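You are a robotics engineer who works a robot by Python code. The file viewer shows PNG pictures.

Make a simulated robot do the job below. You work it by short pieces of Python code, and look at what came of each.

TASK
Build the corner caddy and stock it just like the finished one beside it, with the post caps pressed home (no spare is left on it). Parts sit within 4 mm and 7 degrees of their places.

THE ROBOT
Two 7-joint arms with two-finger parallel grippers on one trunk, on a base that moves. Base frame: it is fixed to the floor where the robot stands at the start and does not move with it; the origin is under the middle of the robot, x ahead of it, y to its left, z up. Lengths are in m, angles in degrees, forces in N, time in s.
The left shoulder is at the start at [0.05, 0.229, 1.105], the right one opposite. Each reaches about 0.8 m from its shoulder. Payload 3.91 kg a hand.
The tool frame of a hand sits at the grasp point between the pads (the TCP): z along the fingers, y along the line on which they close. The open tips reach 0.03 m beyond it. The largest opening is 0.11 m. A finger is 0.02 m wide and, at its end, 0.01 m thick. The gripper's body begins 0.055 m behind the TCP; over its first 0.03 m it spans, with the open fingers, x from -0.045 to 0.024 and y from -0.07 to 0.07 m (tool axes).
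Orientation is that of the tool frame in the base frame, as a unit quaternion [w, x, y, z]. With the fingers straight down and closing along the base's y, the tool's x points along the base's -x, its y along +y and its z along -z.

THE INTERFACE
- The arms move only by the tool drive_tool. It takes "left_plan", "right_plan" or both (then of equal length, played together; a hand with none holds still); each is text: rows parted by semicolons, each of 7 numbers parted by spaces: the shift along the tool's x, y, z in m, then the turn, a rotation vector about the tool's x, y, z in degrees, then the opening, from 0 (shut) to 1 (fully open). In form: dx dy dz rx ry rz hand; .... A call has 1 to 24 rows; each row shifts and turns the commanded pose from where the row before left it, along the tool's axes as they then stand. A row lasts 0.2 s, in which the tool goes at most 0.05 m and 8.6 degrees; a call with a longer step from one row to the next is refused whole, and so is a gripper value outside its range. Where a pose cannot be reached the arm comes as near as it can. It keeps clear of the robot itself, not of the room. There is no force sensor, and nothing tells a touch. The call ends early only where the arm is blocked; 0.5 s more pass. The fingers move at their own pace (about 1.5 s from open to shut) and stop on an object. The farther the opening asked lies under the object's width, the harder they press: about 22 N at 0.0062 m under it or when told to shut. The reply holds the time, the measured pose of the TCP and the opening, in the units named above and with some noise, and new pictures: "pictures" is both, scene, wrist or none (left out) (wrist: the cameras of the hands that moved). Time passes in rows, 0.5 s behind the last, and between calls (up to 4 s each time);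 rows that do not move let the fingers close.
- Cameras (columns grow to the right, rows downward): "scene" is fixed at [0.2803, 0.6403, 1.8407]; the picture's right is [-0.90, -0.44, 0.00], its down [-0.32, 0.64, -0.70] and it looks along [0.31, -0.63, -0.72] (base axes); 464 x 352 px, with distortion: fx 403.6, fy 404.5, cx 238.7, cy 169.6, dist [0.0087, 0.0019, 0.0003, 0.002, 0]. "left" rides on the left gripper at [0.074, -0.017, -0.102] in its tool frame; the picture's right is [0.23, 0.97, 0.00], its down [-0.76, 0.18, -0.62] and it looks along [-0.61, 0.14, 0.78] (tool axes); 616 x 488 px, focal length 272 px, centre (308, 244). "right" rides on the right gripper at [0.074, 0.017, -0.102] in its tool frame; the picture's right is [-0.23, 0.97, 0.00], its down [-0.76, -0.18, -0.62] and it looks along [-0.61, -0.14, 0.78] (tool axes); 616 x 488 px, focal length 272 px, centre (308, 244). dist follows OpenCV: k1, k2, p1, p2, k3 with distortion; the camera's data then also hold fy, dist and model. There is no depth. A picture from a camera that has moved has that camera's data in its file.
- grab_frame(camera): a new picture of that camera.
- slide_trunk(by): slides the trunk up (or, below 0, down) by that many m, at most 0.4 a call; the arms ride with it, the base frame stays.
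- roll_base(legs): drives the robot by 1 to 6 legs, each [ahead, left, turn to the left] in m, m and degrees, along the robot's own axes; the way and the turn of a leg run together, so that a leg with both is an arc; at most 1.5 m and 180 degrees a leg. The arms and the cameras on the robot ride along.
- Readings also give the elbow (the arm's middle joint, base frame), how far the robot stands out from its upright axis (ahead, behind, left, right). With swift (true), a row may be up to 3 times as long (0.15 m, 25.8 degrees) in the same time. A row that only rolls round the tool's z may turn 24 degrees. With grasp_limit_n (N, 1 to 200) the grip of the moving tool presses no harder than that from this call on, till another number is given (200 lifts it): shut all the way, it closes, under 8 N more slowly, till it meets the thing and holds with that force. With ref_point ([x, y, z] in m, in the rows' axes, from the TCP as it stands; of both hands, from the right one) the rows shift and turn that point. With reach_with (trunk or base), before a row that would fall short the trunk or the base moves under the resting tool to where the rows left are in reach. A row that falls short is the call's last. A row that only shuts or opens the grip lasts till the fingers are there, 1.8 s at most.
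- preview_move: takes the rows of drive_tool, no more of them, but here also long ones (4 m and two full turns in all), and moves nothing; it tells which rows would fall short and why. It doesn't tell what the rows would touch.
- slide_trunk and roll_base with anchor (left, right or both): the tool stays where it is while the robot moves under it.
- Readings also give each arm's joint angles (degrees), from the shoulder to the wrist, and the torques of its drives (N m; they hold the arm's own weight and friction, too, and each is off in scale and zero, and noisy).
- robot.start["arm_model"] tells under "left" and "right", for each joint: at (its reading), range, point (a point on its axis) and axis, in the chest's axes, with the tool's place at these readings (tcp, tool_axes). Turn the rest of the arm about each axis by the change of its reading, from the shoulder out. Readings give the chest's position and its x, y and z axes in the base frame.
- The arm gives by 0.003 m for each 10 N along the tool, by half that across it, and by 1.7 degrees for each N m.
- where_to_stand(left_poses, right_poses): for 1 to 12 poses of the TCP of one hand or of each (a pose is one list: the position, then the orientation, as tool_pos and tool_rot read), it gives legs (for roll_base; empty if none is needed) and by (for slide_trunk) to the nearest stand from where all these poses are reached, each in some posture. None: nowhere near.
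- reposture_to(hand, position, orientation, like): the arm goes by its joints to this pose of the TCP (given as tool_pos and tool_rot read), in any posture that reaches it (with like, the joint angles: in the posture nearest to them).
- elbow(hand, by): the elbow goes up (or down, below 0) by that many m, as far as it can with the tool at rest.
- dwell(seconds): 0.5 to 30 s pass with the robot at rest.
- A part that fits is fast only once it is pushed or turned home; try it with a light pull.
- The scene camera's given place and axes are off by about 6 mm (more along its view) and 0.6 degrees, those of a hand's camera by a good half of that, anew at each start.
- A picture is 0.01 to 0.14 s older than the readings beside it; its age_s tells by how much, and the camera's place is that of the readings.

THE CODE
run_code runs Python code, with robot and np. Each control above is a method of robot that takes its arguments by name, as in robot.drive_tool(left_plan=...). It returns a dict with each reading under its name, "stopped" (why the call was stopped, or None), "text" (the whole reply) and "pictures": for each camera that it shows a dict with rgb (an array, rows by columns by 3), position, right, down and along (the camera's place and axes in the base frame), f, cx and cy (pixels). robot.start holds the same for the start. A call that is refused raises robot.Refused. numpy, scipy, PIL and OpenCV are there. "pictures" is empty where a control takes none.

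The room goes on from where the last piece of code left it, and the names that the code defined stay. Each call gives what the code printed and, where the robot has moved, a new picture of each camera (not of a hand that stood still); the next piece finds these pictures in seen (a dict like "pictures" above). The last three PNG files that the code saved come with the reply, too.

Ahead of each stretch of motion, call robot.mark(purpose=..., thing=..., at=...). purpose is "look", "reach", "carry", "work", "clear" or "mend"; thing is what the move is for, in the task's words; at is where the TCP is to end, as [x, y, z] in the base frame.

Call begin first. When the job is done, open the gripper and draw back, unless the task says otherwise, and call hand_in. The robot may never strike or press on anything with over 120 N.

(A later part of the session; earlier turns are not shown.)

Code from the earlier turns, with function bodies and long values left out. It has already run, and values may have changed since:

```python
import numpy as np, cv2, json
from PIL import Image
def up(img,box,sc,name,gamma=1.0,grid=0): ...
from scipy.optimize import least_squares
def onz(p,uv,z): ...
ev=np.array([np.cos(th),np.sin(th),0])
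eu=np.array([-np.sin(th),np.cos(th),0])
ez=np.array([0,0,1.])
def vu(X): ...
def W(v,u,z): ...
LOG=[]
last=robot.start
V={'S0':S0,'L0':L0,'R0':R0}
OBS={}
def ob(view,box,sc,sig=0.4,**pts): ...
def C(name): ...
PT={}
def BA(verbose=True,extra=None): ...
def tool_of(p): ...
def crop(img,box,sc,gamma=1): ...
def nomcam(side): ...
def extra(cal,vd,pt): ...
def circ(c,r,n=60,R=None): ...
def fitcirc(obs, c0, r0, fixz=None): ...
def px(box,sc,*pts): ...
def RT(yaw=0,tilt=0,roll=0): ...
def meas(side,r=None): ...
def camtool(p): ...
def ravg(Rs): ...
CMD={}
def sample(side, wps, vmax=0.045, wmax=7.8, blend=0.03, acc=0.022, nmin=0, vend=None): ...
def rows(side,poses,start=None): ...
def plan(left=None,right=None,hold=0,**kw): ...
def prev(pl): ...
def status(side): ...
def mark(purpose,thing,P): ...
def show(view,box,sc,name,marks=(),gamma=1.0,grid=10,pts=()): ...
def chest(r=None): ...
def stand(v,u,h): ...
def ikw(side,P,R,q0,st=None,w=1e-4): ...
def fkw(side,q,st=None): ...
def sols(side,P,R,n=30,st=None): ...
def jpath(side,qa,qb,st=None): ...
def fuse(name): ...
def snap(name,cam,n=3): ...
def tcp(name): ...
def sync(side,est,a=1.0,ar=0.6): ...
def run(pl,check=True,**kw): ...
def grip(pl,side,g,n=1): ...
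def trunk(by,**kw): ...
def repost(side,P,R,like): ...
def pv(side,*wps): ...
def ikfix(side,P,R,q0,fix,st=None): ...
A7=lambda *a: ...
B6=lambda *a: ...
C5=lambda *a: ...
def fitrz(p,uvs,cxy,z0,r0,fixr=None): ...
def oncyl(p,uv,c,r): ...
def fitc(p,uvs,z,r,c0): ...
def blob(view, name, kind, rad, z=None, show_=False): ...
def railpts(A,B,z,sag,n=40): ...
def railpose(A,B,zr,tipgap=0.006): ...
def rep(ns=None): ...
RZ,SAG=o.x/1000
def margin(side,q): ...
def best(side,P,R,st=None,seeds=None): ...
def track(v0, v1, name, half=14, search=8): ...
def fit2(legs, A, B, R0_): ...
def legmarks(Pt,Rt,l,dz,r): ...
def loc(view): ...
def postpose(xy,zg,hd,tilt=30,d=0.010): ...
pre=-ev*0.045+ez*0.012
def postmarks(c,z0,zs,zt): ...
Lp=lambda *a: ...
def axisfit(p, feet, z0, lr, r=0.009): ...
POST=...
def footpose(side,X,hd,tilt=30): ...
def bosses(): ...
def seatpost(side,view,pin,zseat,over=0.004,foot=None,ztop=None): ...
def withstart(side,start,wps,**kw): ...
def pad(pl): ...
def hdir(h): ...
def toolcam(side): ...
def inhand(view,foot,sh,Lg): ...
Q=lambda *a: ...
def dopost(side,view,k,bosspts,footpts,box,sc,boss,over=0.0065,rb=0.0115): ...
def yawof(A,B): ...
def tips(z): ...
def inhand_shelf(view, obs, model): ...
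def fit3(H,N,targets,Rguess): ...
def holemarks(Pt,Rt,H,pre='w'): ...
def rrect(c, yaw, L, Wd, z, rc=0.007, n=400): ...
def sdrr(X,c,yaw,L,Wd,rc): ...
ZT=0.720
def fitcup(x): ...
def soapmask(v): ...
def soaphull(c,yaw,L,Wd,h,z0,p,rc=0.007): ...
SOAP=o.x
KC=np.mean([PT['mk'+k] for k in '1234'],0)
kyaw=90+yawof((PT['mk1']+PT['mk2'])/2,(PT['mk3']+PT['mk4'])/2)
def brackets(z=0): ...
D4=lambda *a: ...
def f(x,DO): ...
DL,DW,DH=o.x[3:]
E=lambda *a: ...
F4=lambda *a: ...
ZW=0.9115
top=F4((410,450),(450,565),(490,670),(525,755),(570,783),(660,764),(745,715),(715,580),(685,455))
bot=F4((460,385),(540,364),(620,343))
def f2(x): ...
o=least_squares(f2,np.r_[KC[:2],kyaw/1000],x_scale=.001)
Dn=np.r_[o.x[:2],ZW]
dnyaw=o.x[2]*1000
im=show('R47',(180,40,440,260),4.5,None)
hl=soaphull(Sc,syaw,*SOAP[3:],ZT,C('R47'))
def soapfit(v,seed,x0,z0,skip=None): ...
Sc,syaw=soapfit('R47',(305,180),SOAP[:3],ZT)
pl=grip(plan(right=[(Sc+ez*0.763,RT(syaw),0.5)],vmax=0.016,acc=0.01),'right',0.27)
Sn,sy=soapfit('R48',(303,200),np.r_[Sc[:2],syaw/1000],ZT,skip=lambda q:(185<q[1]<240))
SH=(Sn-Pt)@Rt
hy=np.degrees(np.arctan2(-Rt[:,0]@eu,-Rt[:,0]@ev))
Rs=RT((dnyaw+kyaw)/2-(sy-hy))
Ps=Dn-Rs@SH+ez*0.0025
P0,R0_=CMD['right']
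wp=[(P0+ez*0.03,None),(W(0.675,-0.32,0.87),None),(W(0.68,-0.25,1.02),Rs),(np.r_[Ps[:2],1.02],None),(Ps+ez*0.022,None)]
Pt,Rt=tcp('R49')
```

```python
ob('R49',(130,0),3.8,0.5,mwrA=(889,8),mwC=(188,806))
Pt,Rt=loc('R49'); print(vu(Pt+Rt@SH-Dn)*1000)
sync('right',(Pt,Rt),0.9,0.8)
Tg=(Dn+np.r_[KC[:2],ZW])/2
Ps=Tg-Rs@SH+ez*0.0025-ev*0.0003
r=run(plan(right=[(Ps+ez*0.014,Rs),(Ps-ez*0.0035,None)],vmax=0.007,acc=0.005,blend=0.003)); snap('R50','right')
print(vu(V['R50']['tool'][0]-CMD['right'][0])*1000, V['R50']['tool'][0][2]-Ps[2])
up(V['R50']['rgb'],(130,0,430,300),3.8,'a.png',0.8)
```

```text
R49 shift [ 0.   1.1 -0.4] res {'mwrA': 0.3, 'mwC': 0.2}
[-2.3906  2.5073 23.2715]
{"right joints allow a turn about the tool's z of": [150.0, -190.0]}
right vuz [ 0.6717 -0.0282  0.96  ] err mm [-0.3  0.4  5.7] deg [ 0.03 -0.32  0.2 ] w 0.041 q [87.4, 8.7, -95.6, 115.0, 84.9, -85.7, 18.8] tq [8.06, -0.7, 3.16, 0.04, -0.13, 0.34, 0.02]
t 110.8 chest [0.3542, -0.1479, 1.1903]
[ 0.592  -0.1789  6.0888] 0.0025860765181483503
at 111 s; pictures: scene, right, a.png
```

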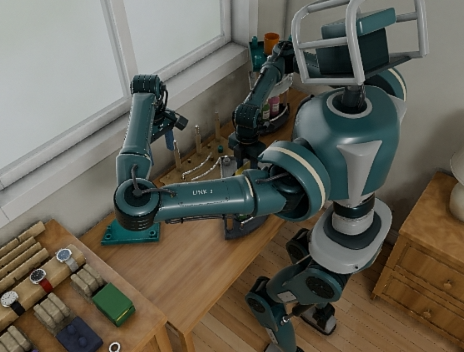

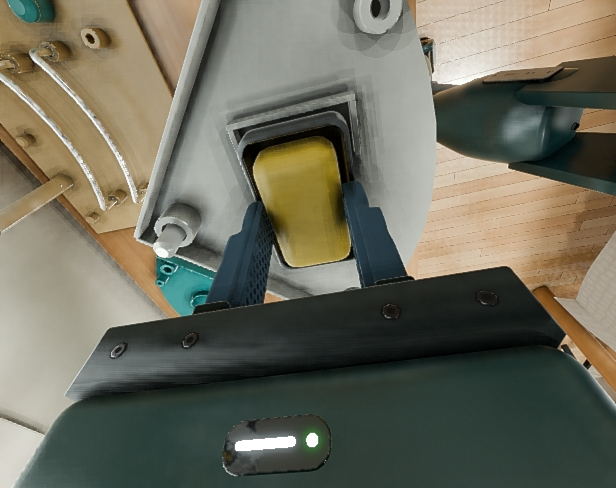

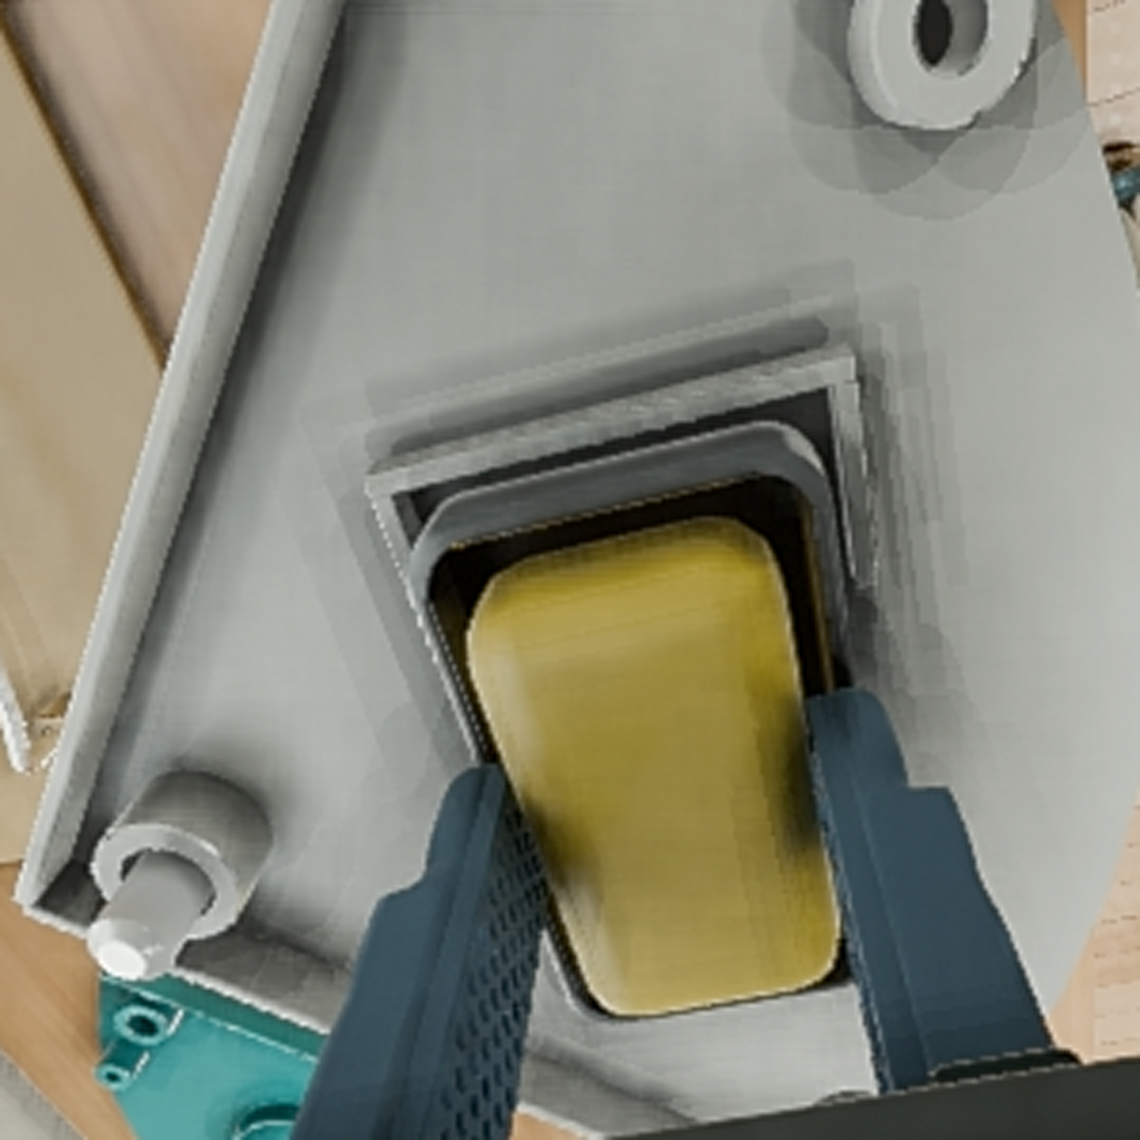

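```python
P0,R0_=CMD['right']; P1=P0+ez*0.0062
RZ=0.769+(PT['r2R'][2]-0.7431); print(PT['r2R'][2])
Pg,Rg=railpose(PT['r2R'],PT['r2L'],RZ,0.008); print(vu(Pg))
a=[(P1,R0_,0.27),(P1,R0_,0.5)]+withstart('right',(P1,R0_),[(P1+ez*0.055,None,0.5),(W(0.87,-0.07,1.0),Rg,0.3),(Pg+ez*0.028,None,0.24)],blend=0.035,vmax=0.042,acc=0.014)
mark('reach','rail',Pg)
r=run({'right':a}); snap('R51','right')
show('R51',(60,0,400,300),3.5,'a.png',[railpts(PT['r2R'],PT['r2L'],RZ,SAG)],pts=['r1R','r1L','r2R','r2L','r3R','r3L','cap2'])
```

```text
0.7440292401403582
[ 0.8785 -0.0727  0.7919]
{"right joints allow a turn about the tool's z of": [200.0, -140.0]}
right vuz [ 0.8795 -0.0743  0.8206] err mm [ 1.  -1.6  0.7] deg [0.06 0.25 0.03] w 0.0269 q [74.0, 7.8, -99.3, 66.5, 79.8, -73.6, -25.7] tq [15.03, -0.99, 5.99, 1.35, 0.01, 0.08, 0.06]
t 114.6 chest [0.3565, -0.1463, 1.1885]
at 115 s; pictures: scene, right, a.png
```

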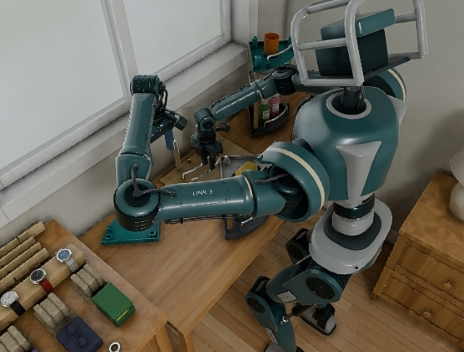

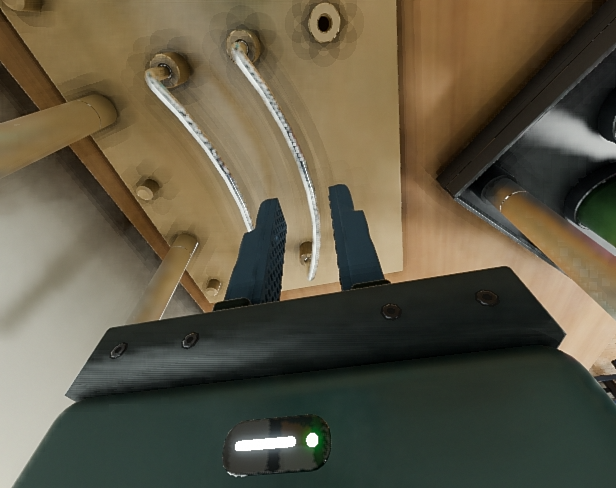

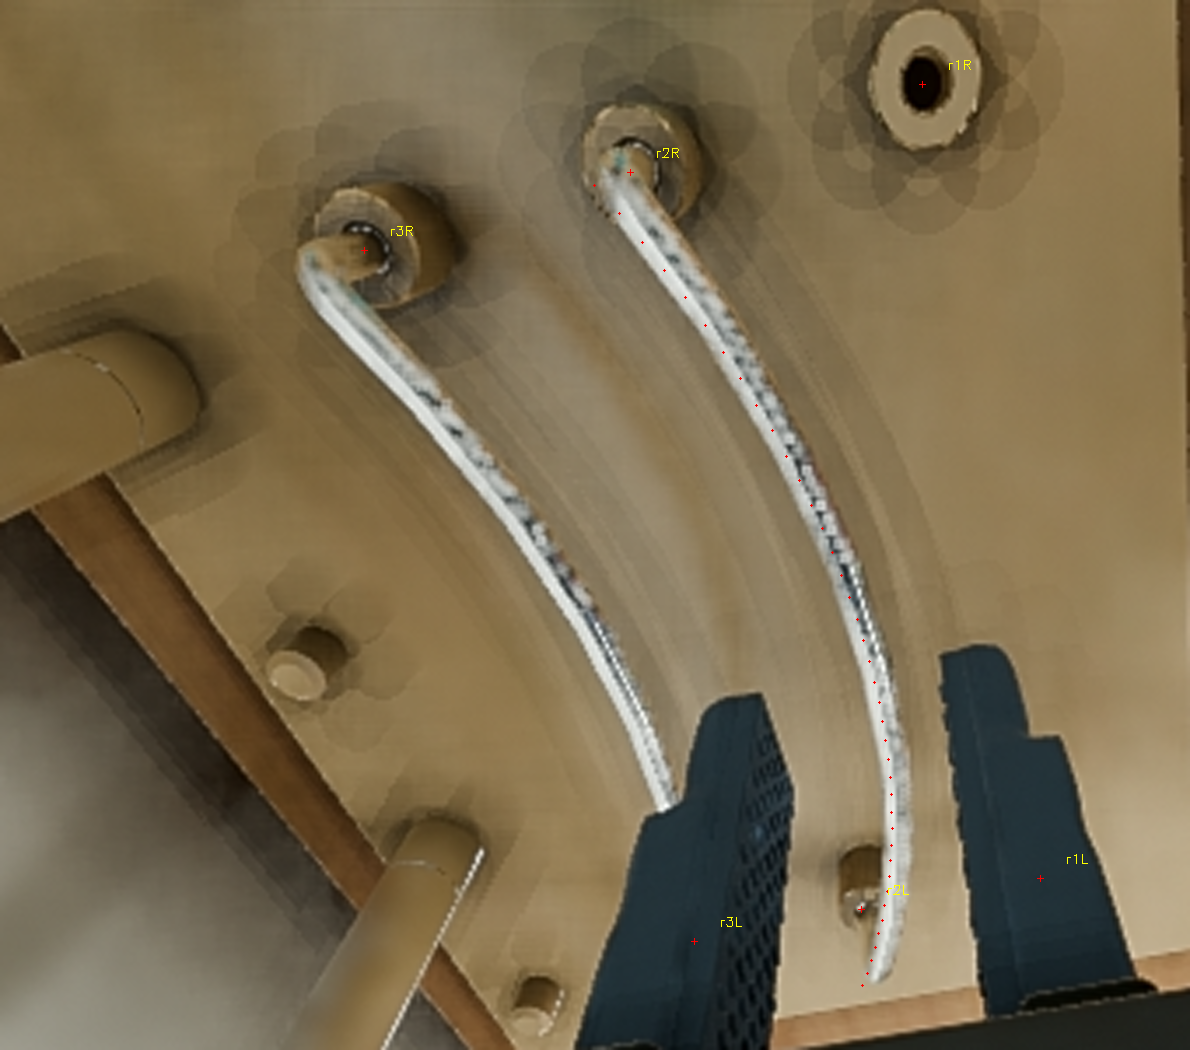

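```python
ob('R51',(60,0),3.5,0.4,r1R=(926,80),r2R=(633,167),r3R=(365,249))
ob('R51',(60,0),3.5,0.5,r2L=(866,911))
def pure(): # landmarks of the placed shelves are derived, not fitted
    pass
keep={k:OBS.pop(k) for k in list(OBS) if k[1][0]=='m' or k[1].startswith('boss')}
BA(False,extra=extra); OBS.update(keep); rep(['r1R','r1L','r2R','r2L','r3R','r3L'])
def railgrasp(A,B,tip=0.008):
    d=B-A; yaw=np.degrees(np.arctan2(d@eu,d@ev)); R=RT(yaw)
    return (A+B)/2-R@np.array([0.0004,-0.0189,0.026+0.03-tip]),R
Pg,Rg=railgrasp(PT['r2R'],PT['r2L']); print(vu(Pg))
sync('right',tcp('R51'),1.0,0.8)
pl=grip(plan(right=[(Pg+ez*0.012,Rg,0.17),(Pg,None,0.14)],vmax=0.015,acc=0.01),'right',0.0)
r=run(pl); snap('R52','right')
show('R52',(60,0,400,130),3.8,'a.png',pts=['r1R','r2R','r3R'])
```

```text
r1R [ 0.8495 -0.1492  0.7442] {'R10': 0.6, 'R2': 0.6, 'R5': 0.4, 'R7': 1.1, 'R14': 0.2, 'R15': 0.4, 'R16': 0.2, 'R17': 0.5, 'R31': 0.3, 'R51': 0.0}
r1L [0.8569 0.0059 0.7441] {'R2': 1.5, 'L6': 0.4, 'R5': 0.6, 'R7': 2.0, 'R14': 0.3, 'R15': 0.5, 'R31': 0.3}
r2R [ 0.8947 -0.151   0.7442] {'R10': 0.8, 'R5': 0.9, 'R7': 0.7, 'R14': 0.5, 'R15': 0.3, 'R16': 0.3, 'R51': 0.4}
r2L [0.9015 0.0039 0.7442] {'R2': 1.4, 'L6': 0.3, 'R5': 0.4, 'R7': 0.6, 'R51': 0.3}
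r3R [ 0.9395 -0.1529  0.7441] {'R10': 0.2, 'R5': 0.1, 'R7': 0.1, 'R14': 0.3, 'R15': 0.5, 'R16': 0.1, 'R22': 0.1, 'R29': 0.2, 'R51': 0.3}
r3L [0.9462 0.0021 0.7442] {'R2': 1.0, 'L6': 0.2, 'R5': 0.3, 'R7': 0.7, 'R14': 0.3, 'L22': 0.1}
scene [ 1.11 -1.86  0.76] [-0.3  -0.24 -0.65]
left [0.1  2.83 3.26] [-0.12 -0.3  -0.03]
right [-0.43 -2.54 -1.77] [-0.02 -0.39 -0.1 ]
{'L22': [-0.2, 0.1, -0.0], 'R22': [-0.5, -0.1, -0.4], 'L24': [0.0, 0.8, -0.1], 'R27': [-0.5, -0.2, -0.6], 'R29': [-0.2, 0.1, 0.2], 'R31': [-0.1, 0.2, -0.0], 'L27': [-0.0, 0.4, -0.6], 'L33': [0.2, 0.0, -0.1], 'R44': [0.5, 1.0, -1.3], 'R46': [-0.2, 0.3, -0.5], 'R49': [0.2, 1.1, -0.4], 'R51': [0.6, 0.2, -0.4]}
[ 0.8792 -0.0723  0.7922]
{"right joints allow a turn about the tool's z of": [200.0, -140.0]}
right vuz [ 0.8777 -0.071   0.7921] err mm [-1.6  1.3 -0.1] deg [ 0.16  0.01 -0.08] w 0.0046 q [70.9, 6.3, -99.9, 62.8, 78.0, -70.9, -27.0] tq [14.82, -1.36, 5.75, 1.65, 0.2, 0.02, 0.06]
t 116.3 chest [0.3566, -0.1463, 1.1885]
at 116 s; pictures: scene, right, a.png
```

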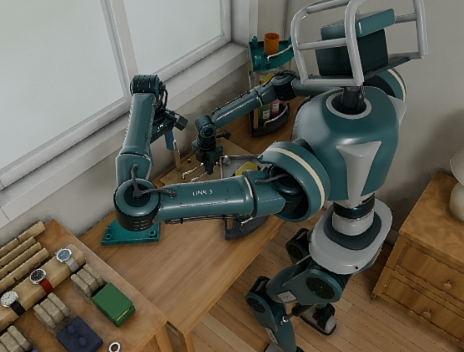

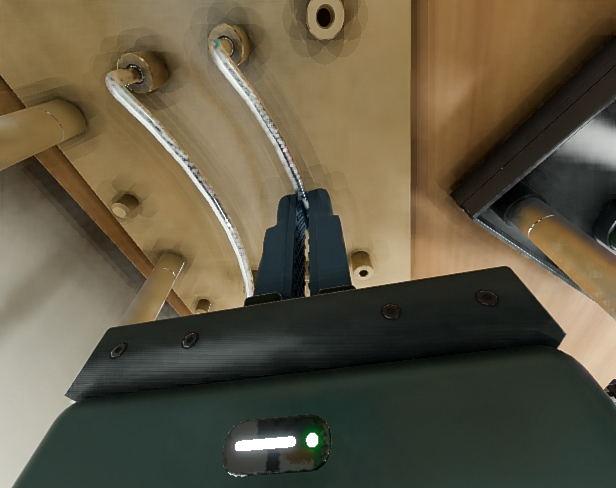

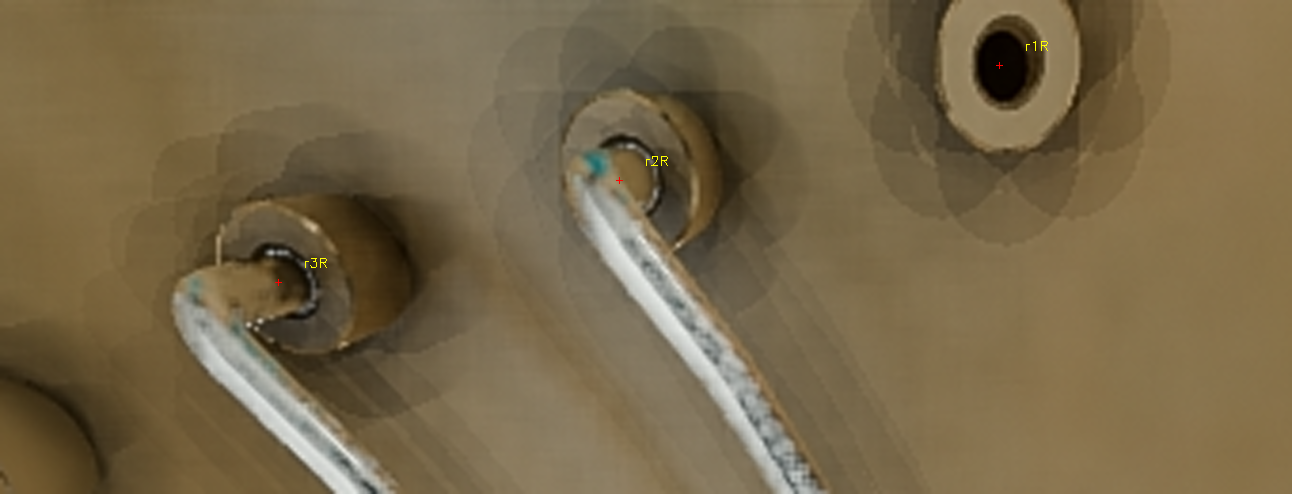

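```python
ob('R52',(60,0),3.8,0.4,r1R=(1009,62),r2R=(628,175),r3R=(285,278))
OBS[('R52','r1L')]=(blob('R52','r1L','dark',0.006),0.5)
Pt,Rt=loc('R52'); LEG=[(PT[n]-Pt)@Rt for n in('r2R','r2L')]; print(np.array(LEG)*1000)
sync('right',(Pt,Rt),0.7,0.6)
Pp,Rp=fit2(LEG,PT['mwrA'],PT['mwrB'],Rt); print(vu(Pp))
P0,R0_=CMD['right']
wp=[(P0+ez*0.04,None),(np.r_[P0[:2],1.035],None),(np.r_[Pp[:2],1.035],Rp),(Pp+ez*0.021,None)]
mark('carry','rail',Pp)
r=run(plan(right=wp,blend=0.025,vmax=0.042,acc=0.009)); snap('R53','right')
Pt,Rt=tcp('R53')
show('R53',(190,10,280,100),11,'b.png',[circ(PT['mwrA'],0.0034,40),circ(PT['mwrA'],0.0076,60),(legmarks(Pt,Rt,LEG[0],0.014,0.003),(0,255,0))])
show('R53',(30,200,330,310),4.5,'a.png',[circ(PT['mwrB'],0.0034,20),(legmarks(Pt,Rt,LEG[1],0.014,0.003),(0,255,0))],pts=['mwC'])
```

```text
R52 shift [ 1.2  0.2 -0.3] res {'r1R': 0.5, 'r2R': 0.3, 'r3R': 0.3, 'r1L': 1.0}
[[ 78.5829 -18.9015  46.8987]
 [-76.4477 -18.7759  47.3649]]
[ 0.6085 -0.0246  0.9741]
{"right joints allow a turn about the tool's z of": [30.0, -200.0]}
right vuz [ 0.6061 -0.0247  0.9942] err mm [-2.4 -0.1 -0.9] deg [-0.17  0.02  0.19] w 0.0046 q [92.7, 3.6, -92.6, 123.8, 90.7, -86.5, 32.6] tq [10.12, 0.0, 6.56, 0.08, 0.07, 0.06, 0.0]
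t 120.3 chest [0.3559, -0.1462, 1.1894]
at 120 s; pictures: scene, right, b.png, a.png
```

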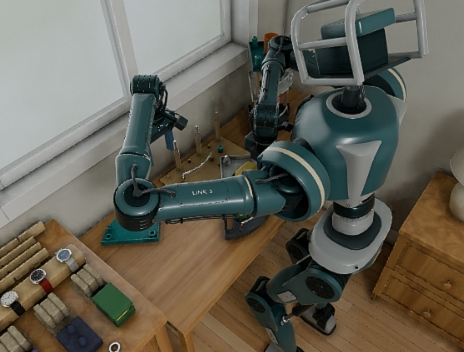

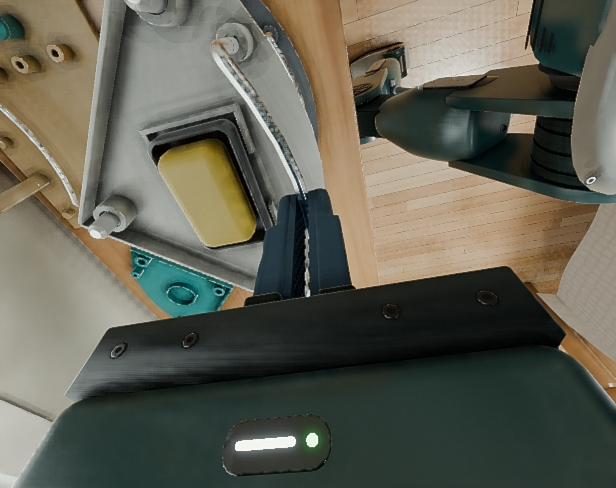

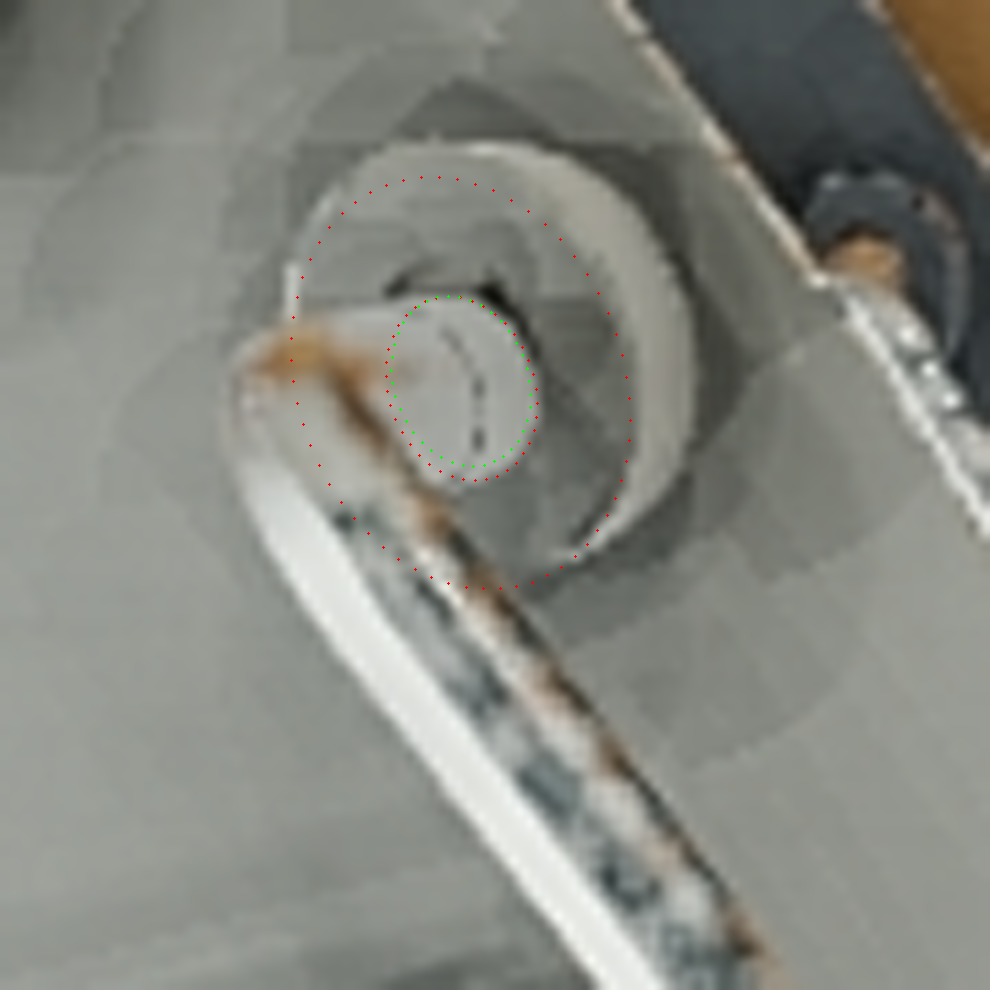

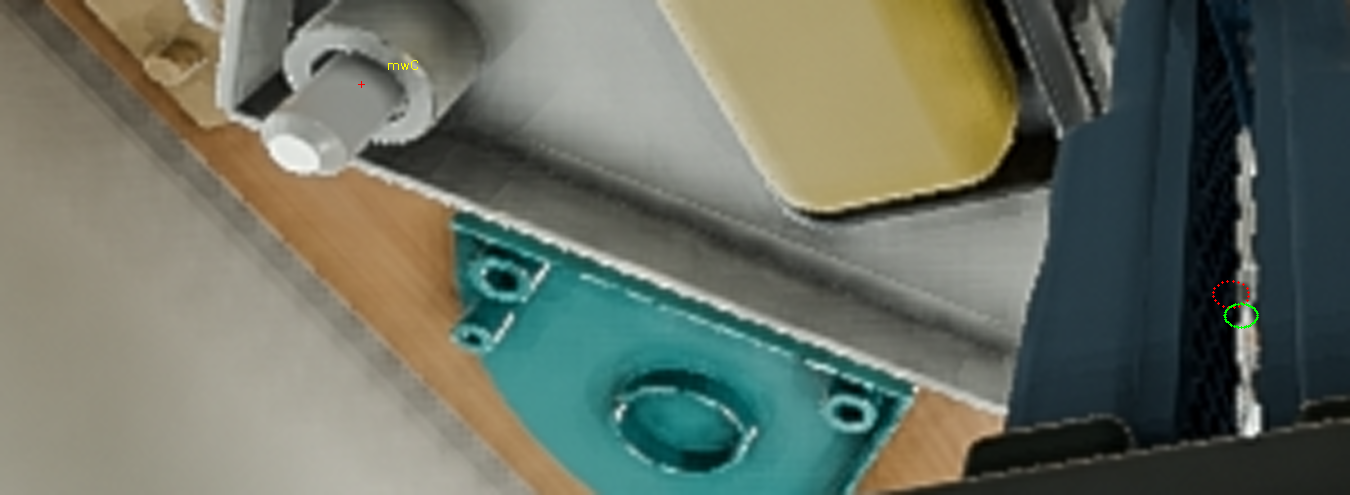

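```python
ob('R53',(190,10),11,0.25,mwrA=(462,360)); ob('R53',(30,200),4.5,0.5,mwC=(360,85))
Pt,Rt=loc('R53')
print(vu(Pt), vu(CMD['right'][0]), vu(Pp))
```

```text
R53 shift [ 0.7  0.9 -0.8] res {'mwrA': 0.1, 'mwC': 0.8}
[ 0.6074 -0.0237  0.9938] [ 0.6085 -0.0246  0.9951] [ 0.6085 -0.0246  0.9741]
at 120 s; pictures: none, as the robot has not moved
```

```python
for l,n in zip(LEG,['mwrB','mwrA']):
    print(n, vu(Pt+Rt@l), vu(PT['mwrA']), vu(PT['mwrB']))
sync('right',(Pt,Rt),1.0,0.6)
mark('carry','rail',Pp)
r=run(plan(right=[(Pp+ez*0.0165,Rp,0)],vmax=0.006,acc=0.005))
snap('R54','right')
show('R54',(190,10,270,70),11,'a.png',marks=[circ(PT['mwrA'],0.005,30),(circ(PT['mwrA'],0.003,20),(0,255,0))],gamma=0.8)
show('R54',(0,0,616,488),2,'b.png',marks=[circ(PT['mwrA'],0.005,30),circ(PT['mwrB'],0.005,30),circ(PT['mwC'],0.0113,30)],gamma=0.8)
```

```text
mwrB [ 0.6233 -0.103   0.9469] [ 0.6243 -0.1037  0.927 ] [0.6304 0.0512 0.9268]
mwrA [0.6291 0.052  0.9465] [ 0.6243 -0.1037  0.927 ] [0.6304 0.0512 0.9268]
{"right joints allow a turn about the tool's z of": [40.0, -200.0]}
right vuz [ 0.6076 -0.0251  0.9914] err mm [-0.9 -0.5  0.8] deg [-0.17  0.02  0.28] w 0.0046 q [92.4, 3.9, -93.0, 123.9, 90.2, -86.2, 32.4] tq [9.89, 0.86, 6.43, 0.5, 0.06, 0.08, 0.02]
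t 121.0 chest [0.356, -0.1462, 1.1894]
at 121 s; pictures: scene, right, a.png, b.png
```

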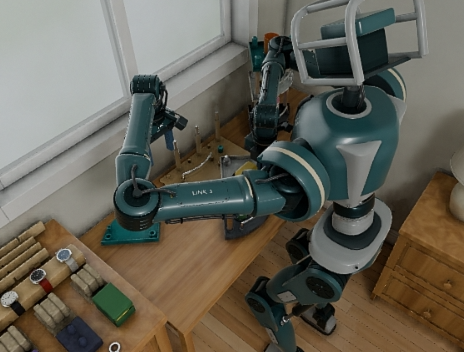

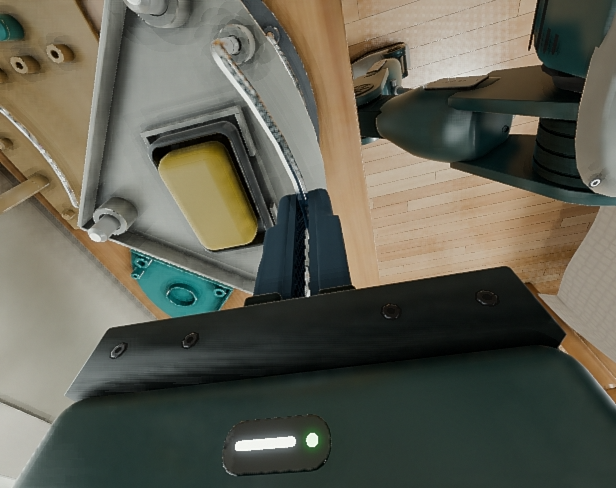

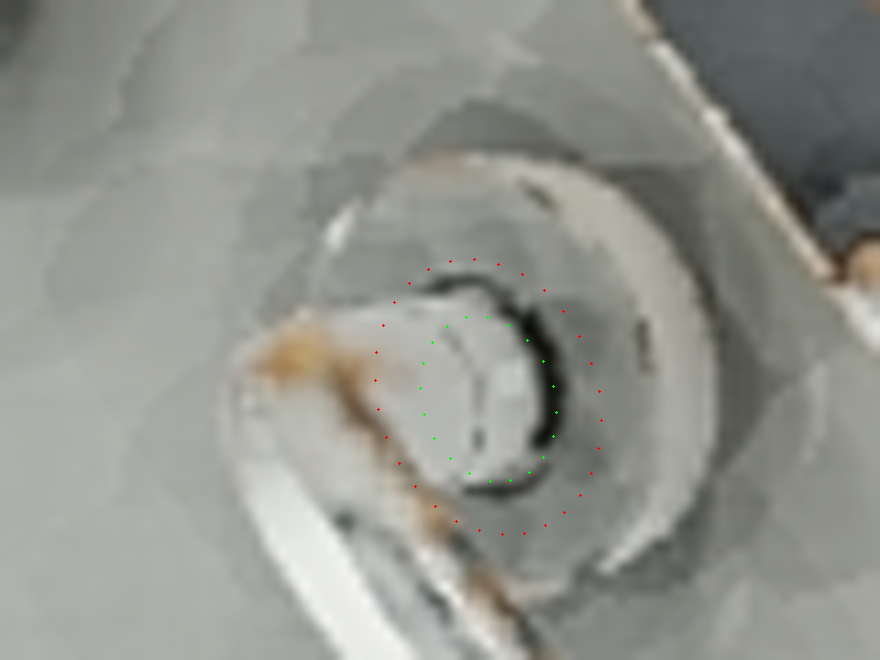

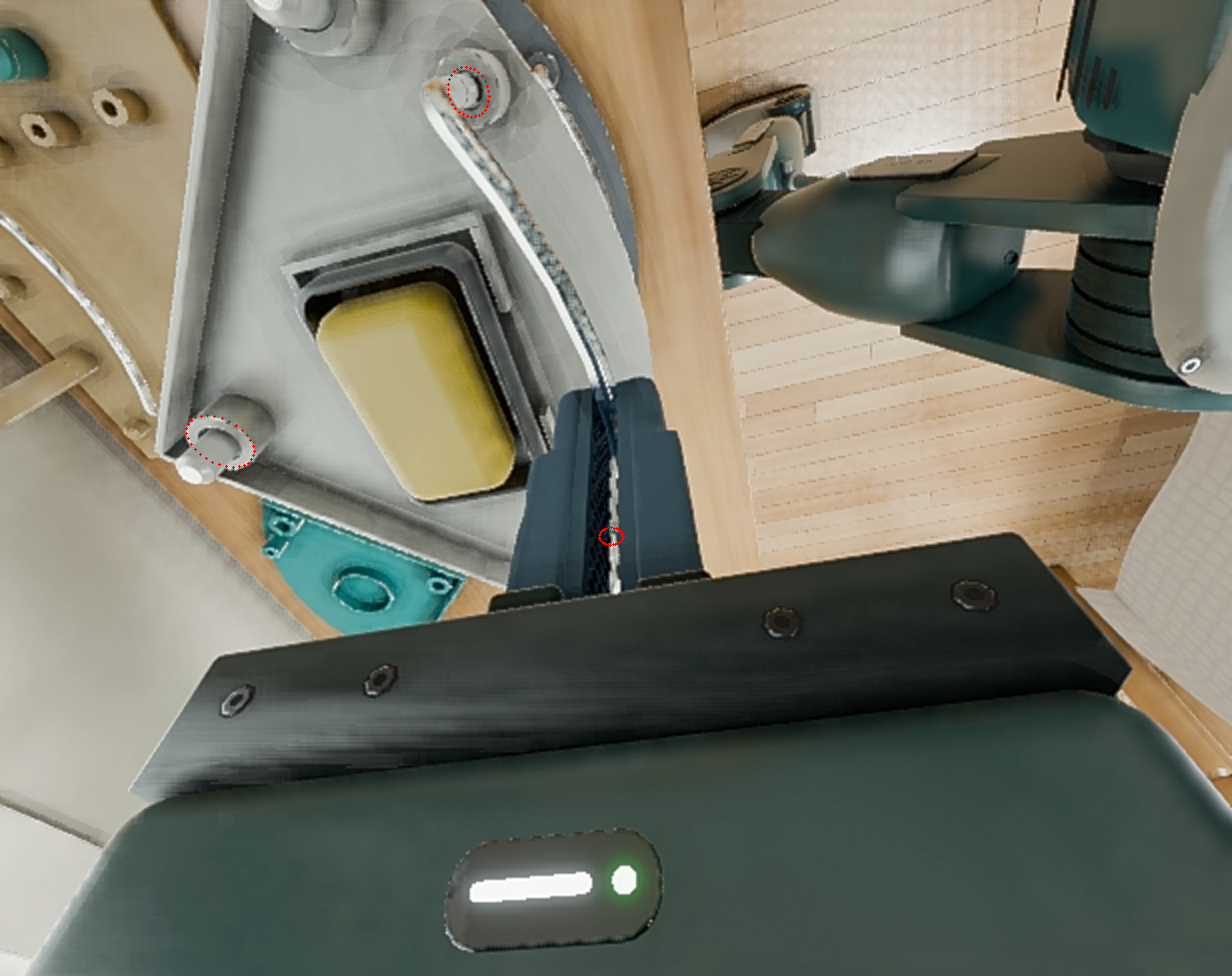

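```python
r=run(plan(right=[(Pp+ez*0.008,Rp,0)],vmax=0.004,acc=0.004))
snap('R55','right')
a=show('R54',(190,10,330,210),5,None,gamma=0.8); b=show('R55',(190,10,330,210),5,None,gamma=0.8)
Image.fromarray(np.hstack([a,b])).save('a.png')
```

```text
{"right joints allow a turn about the tool's z of": [60.0, -200.0]}
right vuz [ 0.6078 -0.0243  0.9833] err mm [-0.8  0.3  1.2] deg [-0.    0.03  0.28] w 0.0046 q [91.5, 4.0, -94.3, 123.8, 88.8, -85.6, 32.2] tq [10.08, 0.49, 6.29, 0.35, -0.05, -0.03, 0.11]
t 122.1 chest [0.3559, -0.1462, 1.1894]
at 122 s; pictures: scene, right, a.png
```

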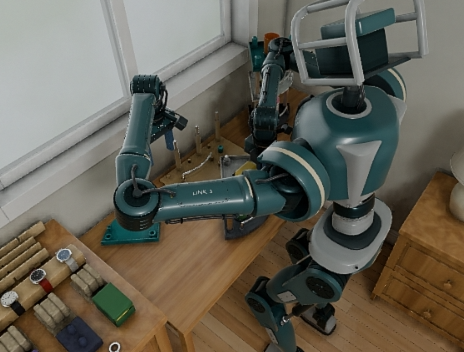

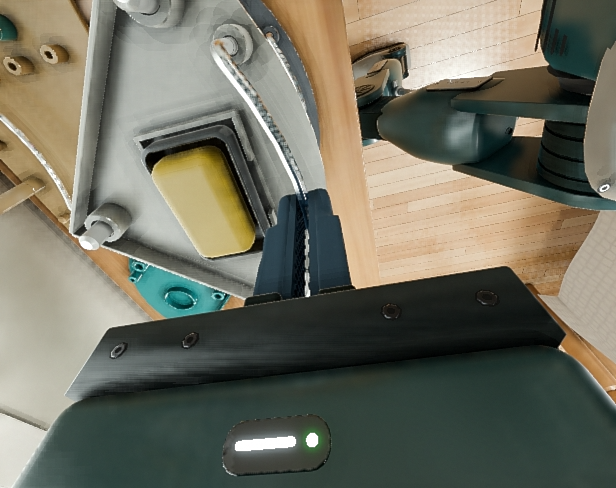

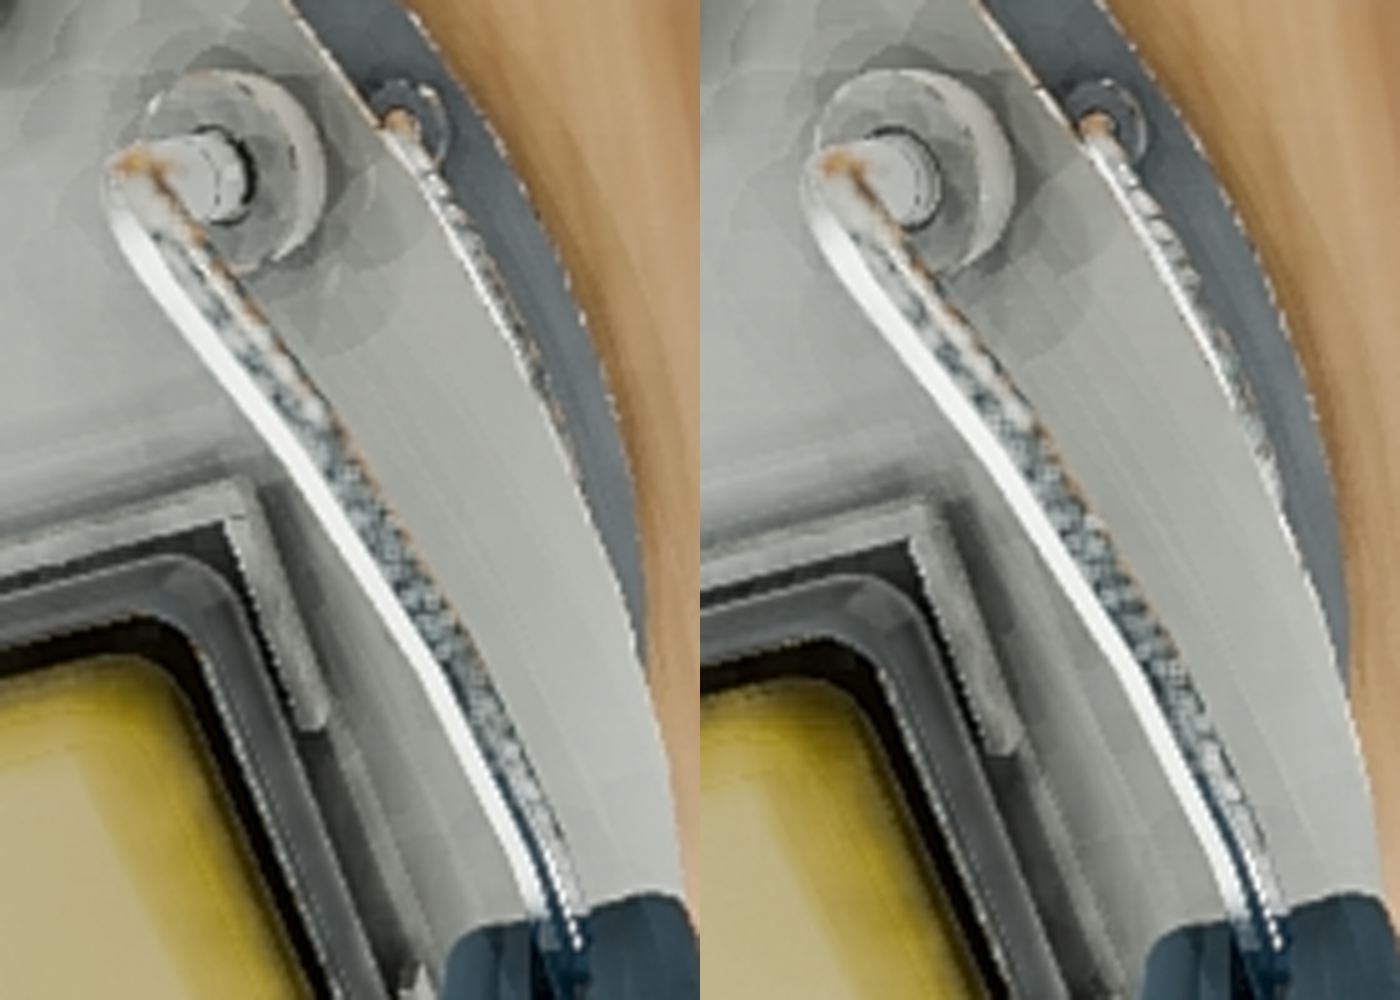

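```python
mark('work','rail',Pp)
r=run(plan(right=[(Pp-ez*0.0035,Rp,0)],vmax=0.004,acc=0.004))
snap('R56','right')
a=show('R55',(190,10,330,210),5,None,gamma=0.8); b=show('R56',(190,10,330,210),5,None,gamma=0.8)
Image.fromarray(np.hstack([a,b])).save('a.png')
```

```text
{"right joints allow a turn about the tool's z of": [60.0, -200.0]}
right vuz [ 0.6075 -0.0252  0.9743] err mm [-1.1 -0.6  3.7] deg [ 0.17 -0.11  0.12] w 0.0046 q [90.6, 3.7, -95.7, 123.7, 87.2, -84.9, 32.5] tq [9.03, 0.12, 4.59, 0.01, -0.23, 0.0, 0.08]
t 123.2 chest [0.3556, -0.1462, 1.1895]
at 123 s; pictures: scene, right, a.png
```

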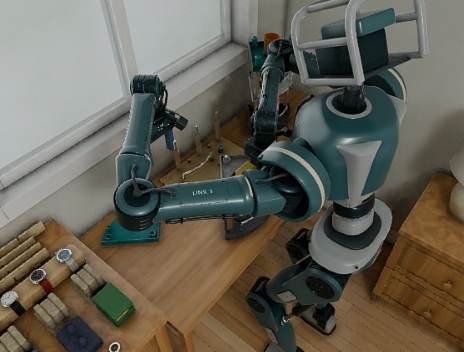

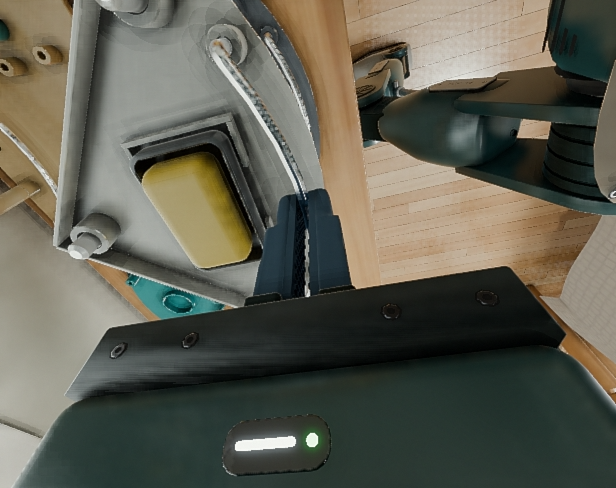

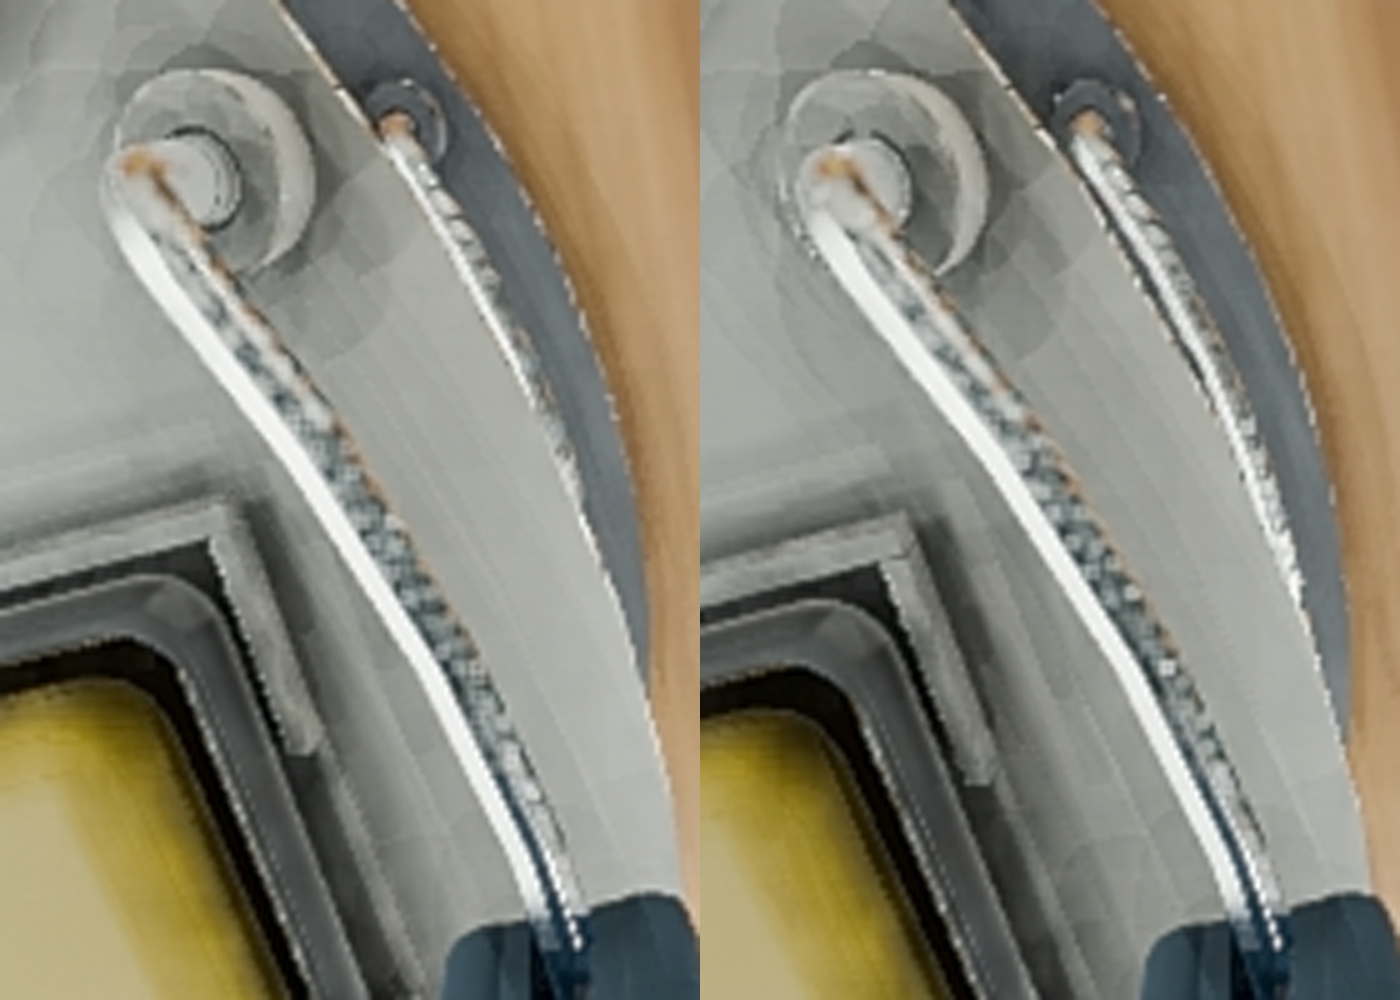

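```python
print({k:vu(np.r_[v[:2],0]).round(4) for k,v in (POST.items() if isinstance(POST,dict) else enumerate(POST))})
def desc(P,R):
    z=R[:,2]; y=R[:,1]; hd=np.degrees(np.arctan2(y@eu,y@ev))-90; hd=(hd+180)%360-180
    return f"{vu(P).round(3)} hd {hd:.0f} tilt {np.degrees(np.arccos(-z[2])):.0f}"
for i,l in enumerate(LOG):
    if 'cmd' in l and 40<l['time_s']<90:
        print(i,l['time_s'],'L',desc(*l['cmd']['left']),'R',desc(*l['cmd']['right']),round(l['chest position'][2],3))
print(pre, vu(pre) if np.ndim(pre) else '')
print([k for k in last])
```

```text
{1: array([1.0068, 0.023 , 0.    ]), 2: array([ 1.005 , -0.0333,  0.    ]), 3: array([ 1.0035, -0.0893,  0.    ]), 4: array([ 1.0015, -0.1455,  0.    ]), 5: array([ 0.9997, -0.202 ,  0.    ]), 6: array([ 0.9975, -0.259 ,  0.    ])}
19 40.8 L [0.872 0.232 0.992] hd 0 tilt 0 R [ 0.608 -0.026  0.814] hd 88 tilt 0 1.066
20 41.8 L [0.872 0.232 0.992] hd 0 tilt 0 R [ 0.608 -0.026  0.802] hd 88 tilt 0 1.066
21 46.2 L [0.955 0.022 0.874] hd 0 tilt 30 R [ 0.952 -0.205  0.874] hd -0 tilt 30 1.064
22 48.1 L [1.002 0.023 0.866] hd -0 tilt 30 R [ 0.995 -0.202  0.866] hd 0 tilt 30 1.062
23 51.8 L [ 0.65  -0.127  0.923] hd -55 tilt 30 R [ 0.995 -0.202  0.866] hd 0 tilt 30 1.062
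24 53.3 L [ 0.65  -0.127  0.894] hd -55 tilt 30 R [ 0.995 -0.202  0.866] hd 0 tilt 30 1.062
25 53.7 L [ 0.65  -0.127  0.89 ] hd -55 tilt 30 R [ 0.995 -0.202  0.866] hd 0 tilt 30 1.062
26 58.7 L [0.675 0.261 0.87 ] hd 0 tilt 0 R [0.658 0.073 0.922] hd 55 tilt 30 1.066
27 60.1 L [0.675 0.261 0.87 ] hd 0 tilt 0 R [0.658 0.072 0.89 ] hd 55 tilt 30 1.067
28 64.0 L [0.675 0.261 0.87 ] hd 0 tilt 0 R [ 0.953 -0.089  0.878] hd -0 tilt 30 1.069
29 65.8 L [0.675 0.261 0.87 ] hd 0 tilt 0 R [ 0.998 -0.089  0.866] hd 0 tilt 30 1.069
30 68.9 L [0.675 0.261 0.87 ] hd 0 tilt 0 R [ 0.75  -0.031  0.923] hd 10 tilt 30 1.065
31 70.4 L [0.675 0.261 0.87 ] hd 0 tilt 0 R [ 0.75  -0.031  0.891] hd 10 tilt 30 1.065
32 74.0 L [0.681 0.263 0.774] hd 2 tilt 0 R [ 0.7   -0.29   0.945] hd 78 tilt 50 1.066
33 75.2 L [0.681 0.263 0.752] hd 2 tilt 0 R [ 0.7   -0.29   0.945] hd 78 tilt 50 1.066
34 75.9 L [0.681 0.263 0.754] hd 2 tilt 0 R [ 0.7   -0.29   0.945] hd 78 tilt 50 1.066
35 77.2 L [0.681 0.263 0.784] hd 2 tilt 0 R [ 0.7   -0.29   0.945] hd 78 tilt 50 1.066
36 81.6 L [ 0.675 -0.029  0.99 ] hd -2 tilt 0 R [ 0.7   -0.29   0.945] hd 78 tilt 50 1.066
37 83.0 L [ 0.675 -0.029  0.974] hd -2 tilt 0 R [ 0.7   -0.29   0.945] hd 78 tilt 50 1.066
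38 84.6 L [ 0.675 -0.029  0.936] hd -2 tilt 0 R [ 0.7   -0.29   0.945] hd 78 tilt 50 1.065
39 87.9 L [0.8  0.24 1.  ] hd -0 tilt 0 R [ 0.735 -0.615  0.86 ] hd 32 tilt 0 1.067
[-0.0439  0.0097  0.012 ] [-0.045  0.     0.012]
['stopped', 'text', 'time_s', 'left_tool_pos', 'left_tool_rot', 'left_gripper_width', 'left_joint angles', 'left_joint torques', 'left_elbow', 'right_tool_pos', 'right_tool_rot', 'right_gripper_width', 'right_joint angles', 'right_joint torques', 'right_elbow', "right joints allow a turn about the tool's z of", 'trunk travel left (down, up)', 'robot x, y, heading', 'stands out', 'chest position', 'chest axes', 'pictures']
at 123 s; pictures: none, as the robot has not moved
```

```python
Pc,Rc=chest()
for dz in (0,-0.04,0.04,0.09):
    st=(Pc+ez*dz,Rc); print('dz',dz)
    for side,P,R,nm in [('left',*postpose(POST[2],0.8165,0),'L grasp2'),('right',*postpose(POST[6],0.8165,0),'R grasp6'),('right',*postpose(POST[4],0.8165,0),'R grasp4'),
        ('left',*postpose(PT['mwA'],0.9256+0.093,-55),'L A'),('left',*postpose(PT['mwA'],0.9256+0.093+0.06,-55),'L A hi'),
        ('right',*postpose(PT['mwB'],0.9256+0.093,55),'R B'),('right',*postpose(PT['mwB'],0.9256+0.093+0.06,55),'R B hi'),
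        ('right',*postpose(PT['mwC'],0.9256+0.093,10),'R C'),('right',*postpose(PT['mwC'],0.9256+0.093+0.06,10),'R C hi'),
        ('left',*postpose(PT['mwB'],0.9256+0.093,-20),'L B'),('right',*postpose(PT['mwA'],0.9256+0.093,20),'R A'),
        ('left',*postpose(PT['mwC'],0.9256+0.093,-20),'L C')]:
        print('  ',nm,best(side,P,R,st))
```

```text
dz 0
   L grasp2 (29, array([  67.,    7.,  -90.,   58., -135.,   59., -117.]))
   R grasp6 (55, array([ 60.,  32., -78.,  74.,  43., -58.,  51.]))
   R grasp4 (39, array([ 63.,  16., -83.,  66.,  40., -62.,  60.]))
   L A (9, array([  80.,   13.,  -82.,  135., -121.,   88., -116.]))
   L A hi (10, array([  84.,   11.,  -72.,  134., -110.,   94., -117.]))
   R B (23, array([ 83.,  -0., -85., 121.,  59., -85.,  65.]))
   R B hi (24, array([110.,   1., -90., 120.,  79., -68.,  70.]))
   R C (23, array([ 105.,   11., -101.,  121.,   68.,  -81.,  104.]))
   R C hi (24, array([114.,  12., -97., 120.,  79., -81., 100.]))
   L B None
   R A None
   L C (12, array([  75.,   28.,  -76.,  132., -125.,   98., -104.]))
dz -0.04
   L grasp2 (31, array([  80.,    8., -105.,   63., -122.,   57., -110.]))
   R grasp6 (52, array([ 62.,  34., -76.,  79.,  45., -63.,  51.]))
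   R grasp4 (41, array([ 66.,  18., -81.,  71.,  43., -67.,  60.]))
   L A (10, array([  81.,   11.,  -75.,  134., -114.,   93., -117.]))
   L A hi (13, array([  89.,   10.,  -66.,  131., -102.,   95., -117.]))
   R B (24, array([102.,   1., -89., 120.,  73., -73.,  70.]))
   R B hi (25, array([114.,   2., -86., 117.,  86., -69.,  67.]))
   R C (24, array([111.,  12., -98., 120.,  76., -81., 102.]))
   R C hi (26, array([119.,  13., -95., 118.,  86., -81.,  96.]))
   L B None
   R A None
   L C (13, array([  80.,   27.,  -71.,  131., -118.,  101., -104.]))
dz 0.04
   L grasp2 (27, array([  65.,    4.,  -94.,   50., -135.,   53., -117.]))
   R grasp6 (52, array([ 56.,  29., -78.,  68.,  41., -53.,  50.]))
   R grasp4 (37, array([ 60.,  14., -85.,  59.,  39., -56.,  60.]))
   L A (9, array([  72.,   14.,  -86.,  135., -130.,   87., -119.]))
   L A hi (9, array([  79.,   12.,  -78.,  135., -118.,   91., -117.]))
   R B (23, array([ 73.,   0., -87., 120.,  50., -87.,  62.]))
   R B hi (23, array([ 91.,   0., -86., 121.,  65., -81.,  68.]))
   R C (23, array([  98.,   10., -104.,  121.,   61.,  -82.,  106.]))
   R C hi (23, array([ 108.,   11., -100.,  121.,   72.,  -81.,  103.]))
   L B None
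   R A None
   L C (12, array([  70.,   29.,  -80.,  132., -133.,   95., -105.]))
dz 0.09
   L grasp2 (21, array([  60.,   -2.,  -95.,   36., -134.,   45., -120.]))
   R grasp6 (48, array([ 53.,  25., -80.,  59.,  40., -46.,  50.]))
   R grasp4 (32, array([ 57.,   9., -87.,  48.,  39., -48.,  59.]))
   L A (12, array([  65.,   16.,  -92.,  132., -140.,   84., -121.]))
   L A hi (9, array([  78.,   14.,  -88.,  135., -126.,   84., -115.]))
   R B (25, array([ 65.,   2., -91., 118.,  41., -84.,  59.]))
   R B hi (23, array([ 73.,   0., -85., 121.,  51., -89.,  61.]))
   R C (26, array([  91.,    9., -108.,  118.,   52.,  -81.,  107.]))
   R C hi (23, array([ 100.,   10., -104.,  121.,   63.,  -82.,  105.]))
   L B None
   R A None
   L C (15, array([  64.,   30.,  -85.,  129., -142.,   90., -106.]))
at 123 s; pictures: none, as the robot has not moved
```

```python
from matplotlib.path import Path as _P
```

```text
Traceback (most recent call last):
  File "code107", line 1, in <module>
    from matplotlib.path import Path as _P
ModuleNotFoundError: No module named 'matplotlib'
at 123 s; pictures: none, as the robot has not moved
```

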